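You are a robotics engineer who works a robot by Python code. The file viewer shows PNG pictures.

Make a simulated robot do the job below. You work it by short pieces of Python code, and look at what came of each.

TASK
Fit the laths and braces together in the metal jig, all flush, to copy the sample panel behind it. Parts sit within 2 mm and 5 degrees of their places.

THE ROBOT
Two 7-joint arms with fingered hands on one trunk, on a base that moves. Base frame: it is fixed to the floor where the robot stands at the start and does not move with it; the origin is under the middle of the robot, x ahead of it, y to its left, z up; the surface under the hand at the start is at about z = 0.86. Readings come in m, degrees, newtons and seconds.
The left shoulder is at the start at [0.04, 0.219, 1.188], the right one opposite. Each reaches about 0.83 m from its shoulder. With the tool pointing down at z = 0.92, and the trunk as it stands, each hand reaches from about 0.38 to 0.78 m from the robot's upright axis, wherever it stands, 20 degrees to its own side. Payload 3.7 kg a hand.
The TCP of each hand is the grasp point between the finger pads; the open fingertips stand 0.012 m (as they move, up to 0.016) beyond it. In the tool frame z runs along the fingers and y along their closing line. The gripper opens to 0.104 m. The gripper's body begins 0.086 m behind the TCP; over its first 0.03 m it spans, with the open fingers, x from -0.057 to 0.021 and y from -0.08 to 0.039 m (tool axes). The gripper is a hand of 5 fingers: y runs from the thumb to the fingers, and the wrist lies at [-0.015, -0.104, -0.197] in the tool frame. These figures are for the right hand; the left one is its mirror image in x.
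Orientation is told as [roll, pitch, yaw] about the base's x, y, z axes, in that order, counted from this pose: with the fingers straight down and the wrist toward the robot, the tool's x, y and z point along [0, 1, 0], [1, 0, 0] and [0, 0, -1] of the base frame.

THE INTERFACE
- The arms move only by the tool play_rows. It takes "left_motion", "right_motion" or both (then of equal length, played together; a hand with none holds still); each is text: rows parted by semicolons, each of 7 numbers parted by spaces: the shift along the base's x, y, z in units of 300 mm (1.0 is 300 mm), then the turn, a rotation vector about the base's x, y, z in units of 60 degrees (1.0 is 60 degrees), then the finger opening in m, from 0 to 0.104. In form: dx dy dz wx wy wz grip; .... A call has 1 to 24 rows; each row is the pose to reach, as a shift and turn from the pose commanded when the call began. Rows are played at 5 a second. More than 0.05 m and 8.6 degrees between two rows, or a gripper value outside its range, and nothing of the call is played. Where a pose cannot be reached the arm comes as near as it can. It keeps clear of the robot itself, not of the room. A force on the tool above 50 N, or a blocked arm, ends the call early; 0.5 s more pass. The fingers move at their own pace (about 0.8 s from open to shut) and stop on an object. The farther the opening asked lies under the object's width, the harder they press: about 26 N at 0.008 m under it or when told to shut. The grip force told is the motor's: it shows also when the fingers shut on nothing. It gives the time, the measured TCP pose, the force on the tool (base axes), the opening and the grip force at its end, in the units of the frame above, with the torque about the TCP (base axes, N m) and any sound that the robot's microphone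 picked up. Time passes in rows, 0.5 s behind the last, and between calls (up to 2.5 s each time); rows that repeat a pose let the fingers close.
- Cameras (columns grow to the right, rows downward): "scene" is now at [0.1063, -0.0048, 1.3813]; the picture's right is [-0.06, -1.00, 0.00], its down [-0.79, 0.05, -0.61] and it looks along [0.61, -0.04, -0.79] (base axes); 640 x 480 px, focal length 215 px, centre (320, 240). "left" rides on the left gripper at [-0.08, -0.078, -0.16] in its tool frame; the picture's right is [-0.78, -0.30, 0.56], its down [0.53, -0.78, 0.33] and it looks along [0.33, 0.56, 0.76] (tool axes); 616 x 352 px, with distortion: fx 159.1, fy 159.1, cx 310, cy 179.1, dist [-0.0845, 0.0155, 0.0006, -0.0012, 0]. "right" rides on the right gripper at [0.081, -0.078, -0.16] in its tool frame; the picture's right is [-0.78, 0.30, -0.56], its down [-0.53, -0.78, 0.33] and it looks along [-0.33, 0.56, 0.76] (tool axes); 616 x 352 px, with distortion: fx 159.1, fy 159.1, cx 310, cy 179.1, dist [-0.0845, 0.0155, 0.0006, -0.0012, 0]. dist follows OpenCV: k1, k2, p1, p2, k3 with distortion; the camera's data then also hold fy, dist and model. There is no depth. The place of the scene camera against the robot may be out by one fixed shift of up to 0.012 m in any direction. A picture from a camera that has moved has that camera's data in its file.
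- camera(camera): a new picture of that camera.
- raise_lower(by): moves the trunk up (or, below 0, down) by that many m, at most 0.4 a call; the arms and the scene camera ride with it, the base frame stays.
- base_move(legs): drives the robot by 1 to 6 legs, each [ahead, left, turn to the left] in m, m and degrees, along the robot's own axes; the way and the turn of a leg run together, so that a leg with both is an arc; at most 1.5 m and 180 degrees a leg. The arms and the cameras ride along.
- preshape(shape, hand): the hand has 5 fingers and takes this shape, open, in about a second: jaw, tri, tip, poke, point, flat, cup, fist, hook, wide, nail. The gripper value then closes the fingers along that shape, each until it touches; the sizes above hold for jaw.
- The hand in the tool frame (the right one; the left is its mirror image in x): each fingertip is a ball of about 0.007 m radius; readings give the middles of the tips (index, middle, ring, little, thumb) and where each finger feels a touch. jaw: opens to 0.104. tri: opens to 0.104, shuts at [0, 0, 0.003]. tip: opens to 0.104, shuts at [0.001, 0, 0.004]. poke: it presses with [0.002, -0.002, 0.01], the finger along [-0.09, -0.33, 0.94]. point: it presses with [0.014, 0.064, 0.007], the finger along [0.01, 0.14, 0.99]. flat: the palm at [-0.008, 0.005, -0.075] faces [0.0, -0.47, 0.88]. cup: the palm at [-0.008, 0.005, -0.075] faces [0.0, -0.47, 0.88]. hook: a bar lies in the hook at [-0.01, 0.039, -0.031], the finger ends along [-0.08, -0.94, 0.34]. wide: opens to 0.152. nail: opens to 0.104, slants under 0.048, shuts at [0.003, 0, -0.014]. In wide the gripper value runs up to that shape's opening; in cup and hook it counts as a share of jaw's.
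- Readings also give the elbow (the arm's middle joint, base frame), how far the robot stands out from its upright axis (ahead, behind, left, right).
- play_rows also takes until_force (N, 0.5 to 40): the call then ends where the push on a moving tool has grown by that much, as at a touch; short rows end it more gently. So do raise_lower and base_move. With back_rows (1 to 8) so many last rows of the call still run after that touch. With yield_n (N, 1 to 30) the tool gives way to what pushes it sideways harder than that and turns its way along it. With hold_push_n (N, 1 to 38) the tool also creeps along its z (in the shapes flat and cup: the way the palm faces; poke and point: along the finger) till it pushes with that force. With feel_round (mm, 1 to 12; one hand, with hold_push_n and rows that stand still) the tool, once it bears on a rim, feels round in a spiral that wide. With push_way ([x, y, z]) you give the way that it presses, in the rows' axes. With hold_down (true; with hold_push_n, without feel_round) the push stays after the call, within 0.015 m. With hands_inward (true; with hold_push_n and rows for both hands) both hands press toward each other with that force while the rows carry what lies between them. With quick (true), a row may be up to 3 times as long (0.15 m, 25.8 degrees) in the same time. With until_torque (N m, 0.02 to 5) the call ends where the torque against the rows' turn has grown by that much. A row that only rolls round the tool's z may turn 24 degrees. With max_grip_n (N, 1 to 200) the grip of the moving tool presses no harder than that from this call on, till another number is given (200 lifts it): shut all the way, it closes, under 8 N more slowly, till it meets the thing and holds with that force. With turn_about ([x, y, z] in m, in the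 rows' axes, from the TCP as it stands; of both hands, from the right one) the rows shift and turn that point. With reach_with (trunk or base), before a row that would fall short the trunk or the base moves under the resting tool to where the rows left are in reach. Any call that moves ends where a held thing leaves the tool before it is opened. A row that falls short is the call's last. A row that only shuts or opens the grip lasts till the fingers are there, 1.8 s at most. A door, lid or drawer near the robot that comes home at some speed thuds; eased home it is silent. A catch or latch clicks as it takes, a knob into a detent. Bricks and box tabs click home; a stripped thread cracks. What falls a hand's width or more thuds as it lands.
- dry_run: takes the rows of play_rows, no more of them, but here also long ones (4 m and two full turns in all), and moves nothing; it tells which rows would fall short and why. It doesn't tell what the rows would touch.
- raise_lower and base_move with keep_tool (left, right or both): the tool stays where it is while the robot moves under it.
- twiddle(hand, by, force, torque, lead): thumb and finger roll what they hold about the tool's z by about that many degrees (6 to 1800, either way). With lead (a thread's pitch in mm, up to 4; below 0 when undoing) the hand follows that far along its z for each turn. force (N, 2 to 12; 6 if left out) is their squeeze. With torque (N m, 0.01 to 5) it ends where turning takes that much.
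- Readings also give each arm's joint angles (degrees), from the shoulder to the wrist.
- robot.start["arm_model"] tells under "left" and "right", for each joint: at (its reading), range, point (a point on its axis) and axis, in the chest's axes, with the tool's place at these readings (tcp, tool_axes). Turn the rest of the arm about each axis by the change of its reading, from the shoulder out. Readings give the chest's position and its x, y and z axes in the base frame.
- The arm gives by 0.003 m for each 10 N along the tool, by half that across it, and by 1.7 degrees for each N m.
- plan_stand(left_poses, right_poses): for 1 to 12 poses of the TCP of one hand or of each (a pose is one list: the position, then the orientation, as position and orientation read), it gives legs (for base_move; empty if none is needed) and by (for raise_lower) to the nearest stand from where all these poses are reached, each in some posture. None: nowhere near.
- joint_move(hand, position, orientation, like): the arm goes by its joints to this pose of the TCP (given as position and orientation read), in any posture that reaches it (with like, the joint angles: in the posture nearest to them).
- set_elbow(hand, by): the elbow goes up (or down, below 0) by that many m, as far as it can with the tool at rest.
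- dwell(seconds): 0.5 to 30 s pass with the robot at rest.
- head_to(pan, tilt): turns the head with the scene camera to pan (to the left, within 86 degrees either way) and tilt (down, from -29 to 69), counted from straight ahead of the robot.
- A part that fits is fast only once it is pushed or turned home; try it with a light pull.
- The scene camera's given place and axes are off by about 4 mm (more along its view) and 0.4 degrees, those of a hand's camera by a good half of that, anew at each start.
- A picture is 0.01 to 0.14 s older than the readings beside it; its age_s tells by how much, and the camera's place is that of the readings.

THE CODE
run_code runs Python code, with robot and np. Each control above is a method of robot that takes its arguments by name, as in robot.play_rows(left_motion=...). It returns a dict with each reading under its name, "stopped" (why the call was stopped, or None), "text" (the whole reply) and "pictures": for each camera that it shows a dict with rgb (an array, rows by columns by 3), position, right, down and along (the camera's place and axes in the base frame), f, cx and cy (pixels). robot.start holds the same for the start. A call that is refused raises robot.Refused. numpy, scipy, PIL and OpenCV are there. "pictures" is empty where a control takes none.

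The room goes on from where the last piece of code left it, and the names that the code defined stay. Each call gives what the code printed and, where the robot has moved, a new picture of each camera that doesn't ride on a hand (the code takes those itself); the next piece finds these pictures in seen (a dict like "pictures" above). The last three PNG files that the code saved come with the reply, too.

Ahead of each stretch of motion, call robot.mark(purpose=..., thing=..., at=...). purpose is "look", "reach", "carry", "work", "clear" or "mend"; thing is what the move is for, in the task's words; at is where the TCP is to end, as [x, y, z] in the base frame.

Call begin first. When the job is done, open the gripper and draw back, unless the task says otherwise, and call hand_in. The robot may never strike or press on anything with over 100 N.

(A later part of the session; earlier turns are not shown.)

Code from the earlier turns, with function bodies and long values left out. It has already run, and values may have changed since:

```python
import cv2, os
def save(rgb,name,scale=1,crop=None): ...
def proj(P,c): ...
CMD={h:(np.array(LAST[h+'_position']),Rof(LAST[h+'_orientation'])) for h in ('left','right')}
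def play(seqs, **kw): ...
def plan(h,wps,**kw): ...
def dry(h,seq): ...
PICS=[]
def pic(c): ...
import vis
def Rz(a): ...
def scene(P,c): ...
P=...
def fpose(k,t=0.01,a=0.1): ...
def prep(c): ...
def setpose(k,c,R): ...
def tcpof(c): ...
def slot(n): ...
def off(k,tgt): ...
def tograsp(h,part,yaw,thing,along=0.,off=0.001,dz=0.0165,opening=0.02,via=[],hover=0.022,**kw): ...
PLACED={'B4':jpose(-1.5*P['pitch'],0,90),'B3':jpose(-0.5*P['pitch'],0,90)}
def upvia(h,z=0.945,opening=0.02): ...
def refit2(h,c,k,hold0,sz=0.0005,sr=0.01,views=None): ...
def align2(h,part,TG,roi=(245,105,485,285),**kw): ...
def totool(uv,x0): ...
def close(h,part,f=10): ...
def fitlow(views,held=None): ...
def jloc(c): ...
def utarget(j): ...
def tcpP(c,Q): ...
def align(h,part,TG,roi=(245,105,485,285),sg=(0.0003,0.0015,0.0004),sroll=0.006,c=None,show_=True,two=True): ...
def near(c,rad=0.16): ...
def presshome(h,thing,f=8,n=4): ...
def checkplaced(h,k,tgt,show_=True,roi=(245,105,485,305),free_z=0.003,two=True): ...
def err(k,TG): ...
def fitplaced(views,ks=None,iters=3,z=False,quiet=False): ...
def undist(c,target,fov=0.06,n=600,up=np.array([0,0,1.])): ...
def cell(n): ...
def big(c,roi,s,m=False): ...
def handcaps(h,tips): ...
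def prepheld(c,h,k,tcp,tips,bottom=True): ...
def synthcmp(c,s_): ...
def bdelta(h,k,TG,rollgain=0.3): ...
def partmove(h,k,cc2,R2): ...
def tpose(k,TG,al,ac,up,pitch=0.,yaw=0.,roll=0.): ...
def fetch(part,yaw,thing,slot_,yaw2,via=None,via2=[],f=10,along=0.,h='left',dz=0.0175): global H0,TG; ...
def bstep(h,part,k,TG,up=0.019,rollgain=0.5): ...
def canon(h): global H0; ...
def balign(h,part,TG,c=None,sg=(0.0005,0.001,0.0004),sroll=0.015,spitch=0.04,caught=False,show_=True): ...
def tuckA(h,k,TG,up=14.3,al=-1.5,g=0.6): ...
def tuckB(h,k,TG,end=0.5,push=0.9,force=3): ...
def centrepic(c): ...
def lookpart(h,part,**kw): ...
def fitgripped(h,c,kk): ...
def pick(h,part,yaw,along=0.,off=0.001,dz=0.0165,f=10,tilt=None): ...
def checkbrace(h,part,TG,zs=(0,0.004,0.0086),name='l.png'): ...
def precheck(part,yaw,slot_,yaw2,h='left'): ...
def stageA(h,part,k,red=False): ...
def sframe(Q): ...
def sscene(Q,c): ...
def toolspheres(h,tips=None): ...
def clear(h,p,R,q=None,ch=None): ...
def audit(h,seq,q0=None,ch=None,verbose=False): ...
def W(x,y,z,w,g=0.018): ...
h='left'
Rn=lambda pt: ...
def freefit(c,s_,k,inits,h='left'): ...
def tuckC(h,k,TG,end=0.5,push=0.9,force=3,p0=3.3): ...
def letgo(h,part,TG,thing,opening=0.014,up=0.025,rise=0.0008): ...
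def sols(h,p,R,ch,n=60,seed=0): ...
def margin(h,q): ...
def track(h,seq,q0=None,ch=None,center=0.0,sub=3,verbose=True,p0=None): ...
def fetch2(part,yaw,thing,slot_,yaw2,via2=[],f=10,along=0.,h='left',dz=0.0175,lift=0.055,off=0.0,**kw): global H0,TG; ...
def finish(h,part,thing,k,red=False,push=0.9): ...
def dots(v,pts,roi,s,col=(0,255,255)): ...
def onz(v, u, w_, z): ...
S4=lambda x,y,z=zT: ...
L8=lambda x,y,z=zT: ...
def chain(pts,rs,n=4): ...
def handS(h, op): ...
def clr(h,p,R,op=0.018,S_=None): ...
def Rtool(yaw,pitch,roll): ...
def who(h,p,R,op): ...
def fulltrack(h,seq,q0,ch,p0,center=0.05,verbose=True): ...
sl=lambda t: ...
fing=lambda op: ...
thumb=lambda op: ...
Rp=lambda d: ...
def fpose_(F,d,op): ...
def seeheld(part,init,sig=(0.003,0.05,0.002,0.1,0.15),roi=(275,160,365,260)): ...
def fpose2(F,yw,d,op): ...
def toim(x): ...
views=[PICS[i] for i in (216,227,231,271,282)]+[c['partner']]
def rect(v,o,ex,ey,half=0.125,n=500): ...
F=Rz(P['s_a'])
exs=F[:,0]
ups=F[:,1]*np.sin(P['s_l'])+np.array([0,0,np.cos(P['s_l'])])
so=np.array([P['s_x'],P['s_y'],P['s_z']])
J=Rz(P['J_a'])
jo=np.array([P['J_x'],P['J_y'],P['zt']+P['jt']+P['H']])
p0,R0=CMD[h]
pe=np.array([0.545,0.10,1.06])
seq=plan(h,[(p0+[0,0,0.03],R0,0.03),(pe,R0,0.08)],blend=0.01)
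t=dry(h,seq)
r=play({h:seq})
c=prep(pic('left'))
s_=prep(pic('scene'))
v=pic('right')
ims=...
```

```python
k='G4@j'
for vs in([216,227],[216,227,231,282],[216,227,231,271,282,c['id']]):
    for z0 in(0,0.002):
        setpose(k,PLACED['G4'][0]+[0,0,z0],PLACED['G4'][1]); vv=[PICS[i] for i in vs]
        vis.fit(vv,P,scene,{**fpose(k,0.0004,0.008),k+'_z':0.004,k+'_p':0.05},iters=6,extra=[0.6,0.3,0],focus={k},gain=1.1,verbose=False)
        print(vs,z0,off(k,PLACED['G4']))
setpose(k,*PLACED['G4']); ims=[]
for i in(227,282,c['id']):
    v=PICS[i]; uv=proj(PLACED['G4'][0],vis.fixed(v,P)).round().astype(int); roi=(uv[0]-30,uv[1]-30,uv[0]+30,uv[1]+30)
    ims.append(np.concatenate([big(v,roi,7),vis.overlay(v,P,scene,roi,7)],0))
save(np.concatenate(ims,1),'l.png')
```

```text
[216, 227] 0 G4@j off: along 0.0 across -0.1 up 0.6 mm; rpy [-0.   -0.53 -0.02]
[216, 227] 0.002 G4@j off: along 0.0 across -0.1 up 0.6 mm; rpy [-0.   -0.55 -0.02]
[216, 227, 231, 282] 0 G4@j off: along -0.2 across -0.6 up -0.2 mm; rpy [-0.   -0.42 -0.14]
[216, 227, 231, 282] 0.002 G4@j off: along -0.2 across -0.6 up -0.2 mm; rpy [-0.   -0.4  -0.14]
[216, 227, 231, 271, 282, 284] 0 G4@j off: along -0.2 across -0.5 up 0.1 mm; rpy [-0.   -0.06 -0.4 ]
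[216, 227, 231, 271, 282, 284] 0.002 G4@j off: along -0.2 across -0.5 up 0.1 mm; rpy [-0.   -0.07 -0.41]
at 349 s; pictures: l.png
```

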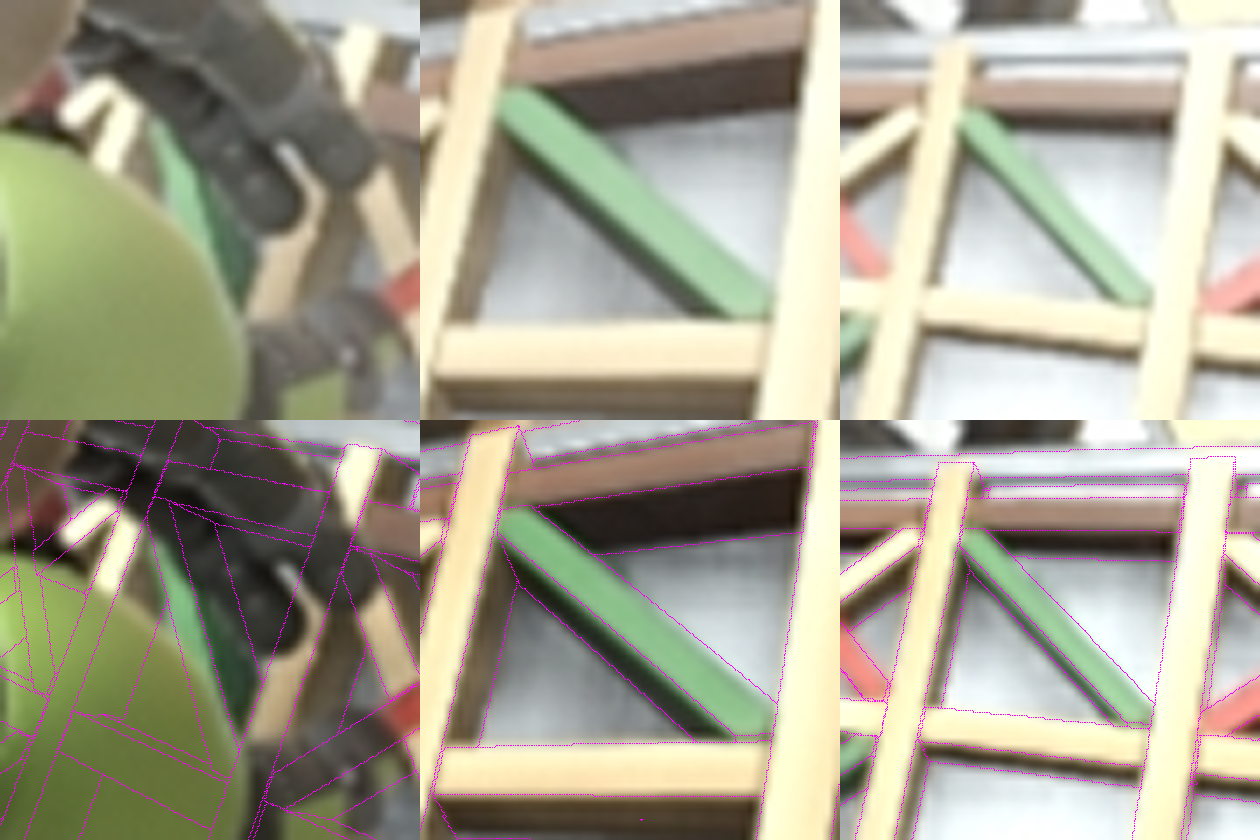

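Request:
hand_in()

```text
Handed in.
```

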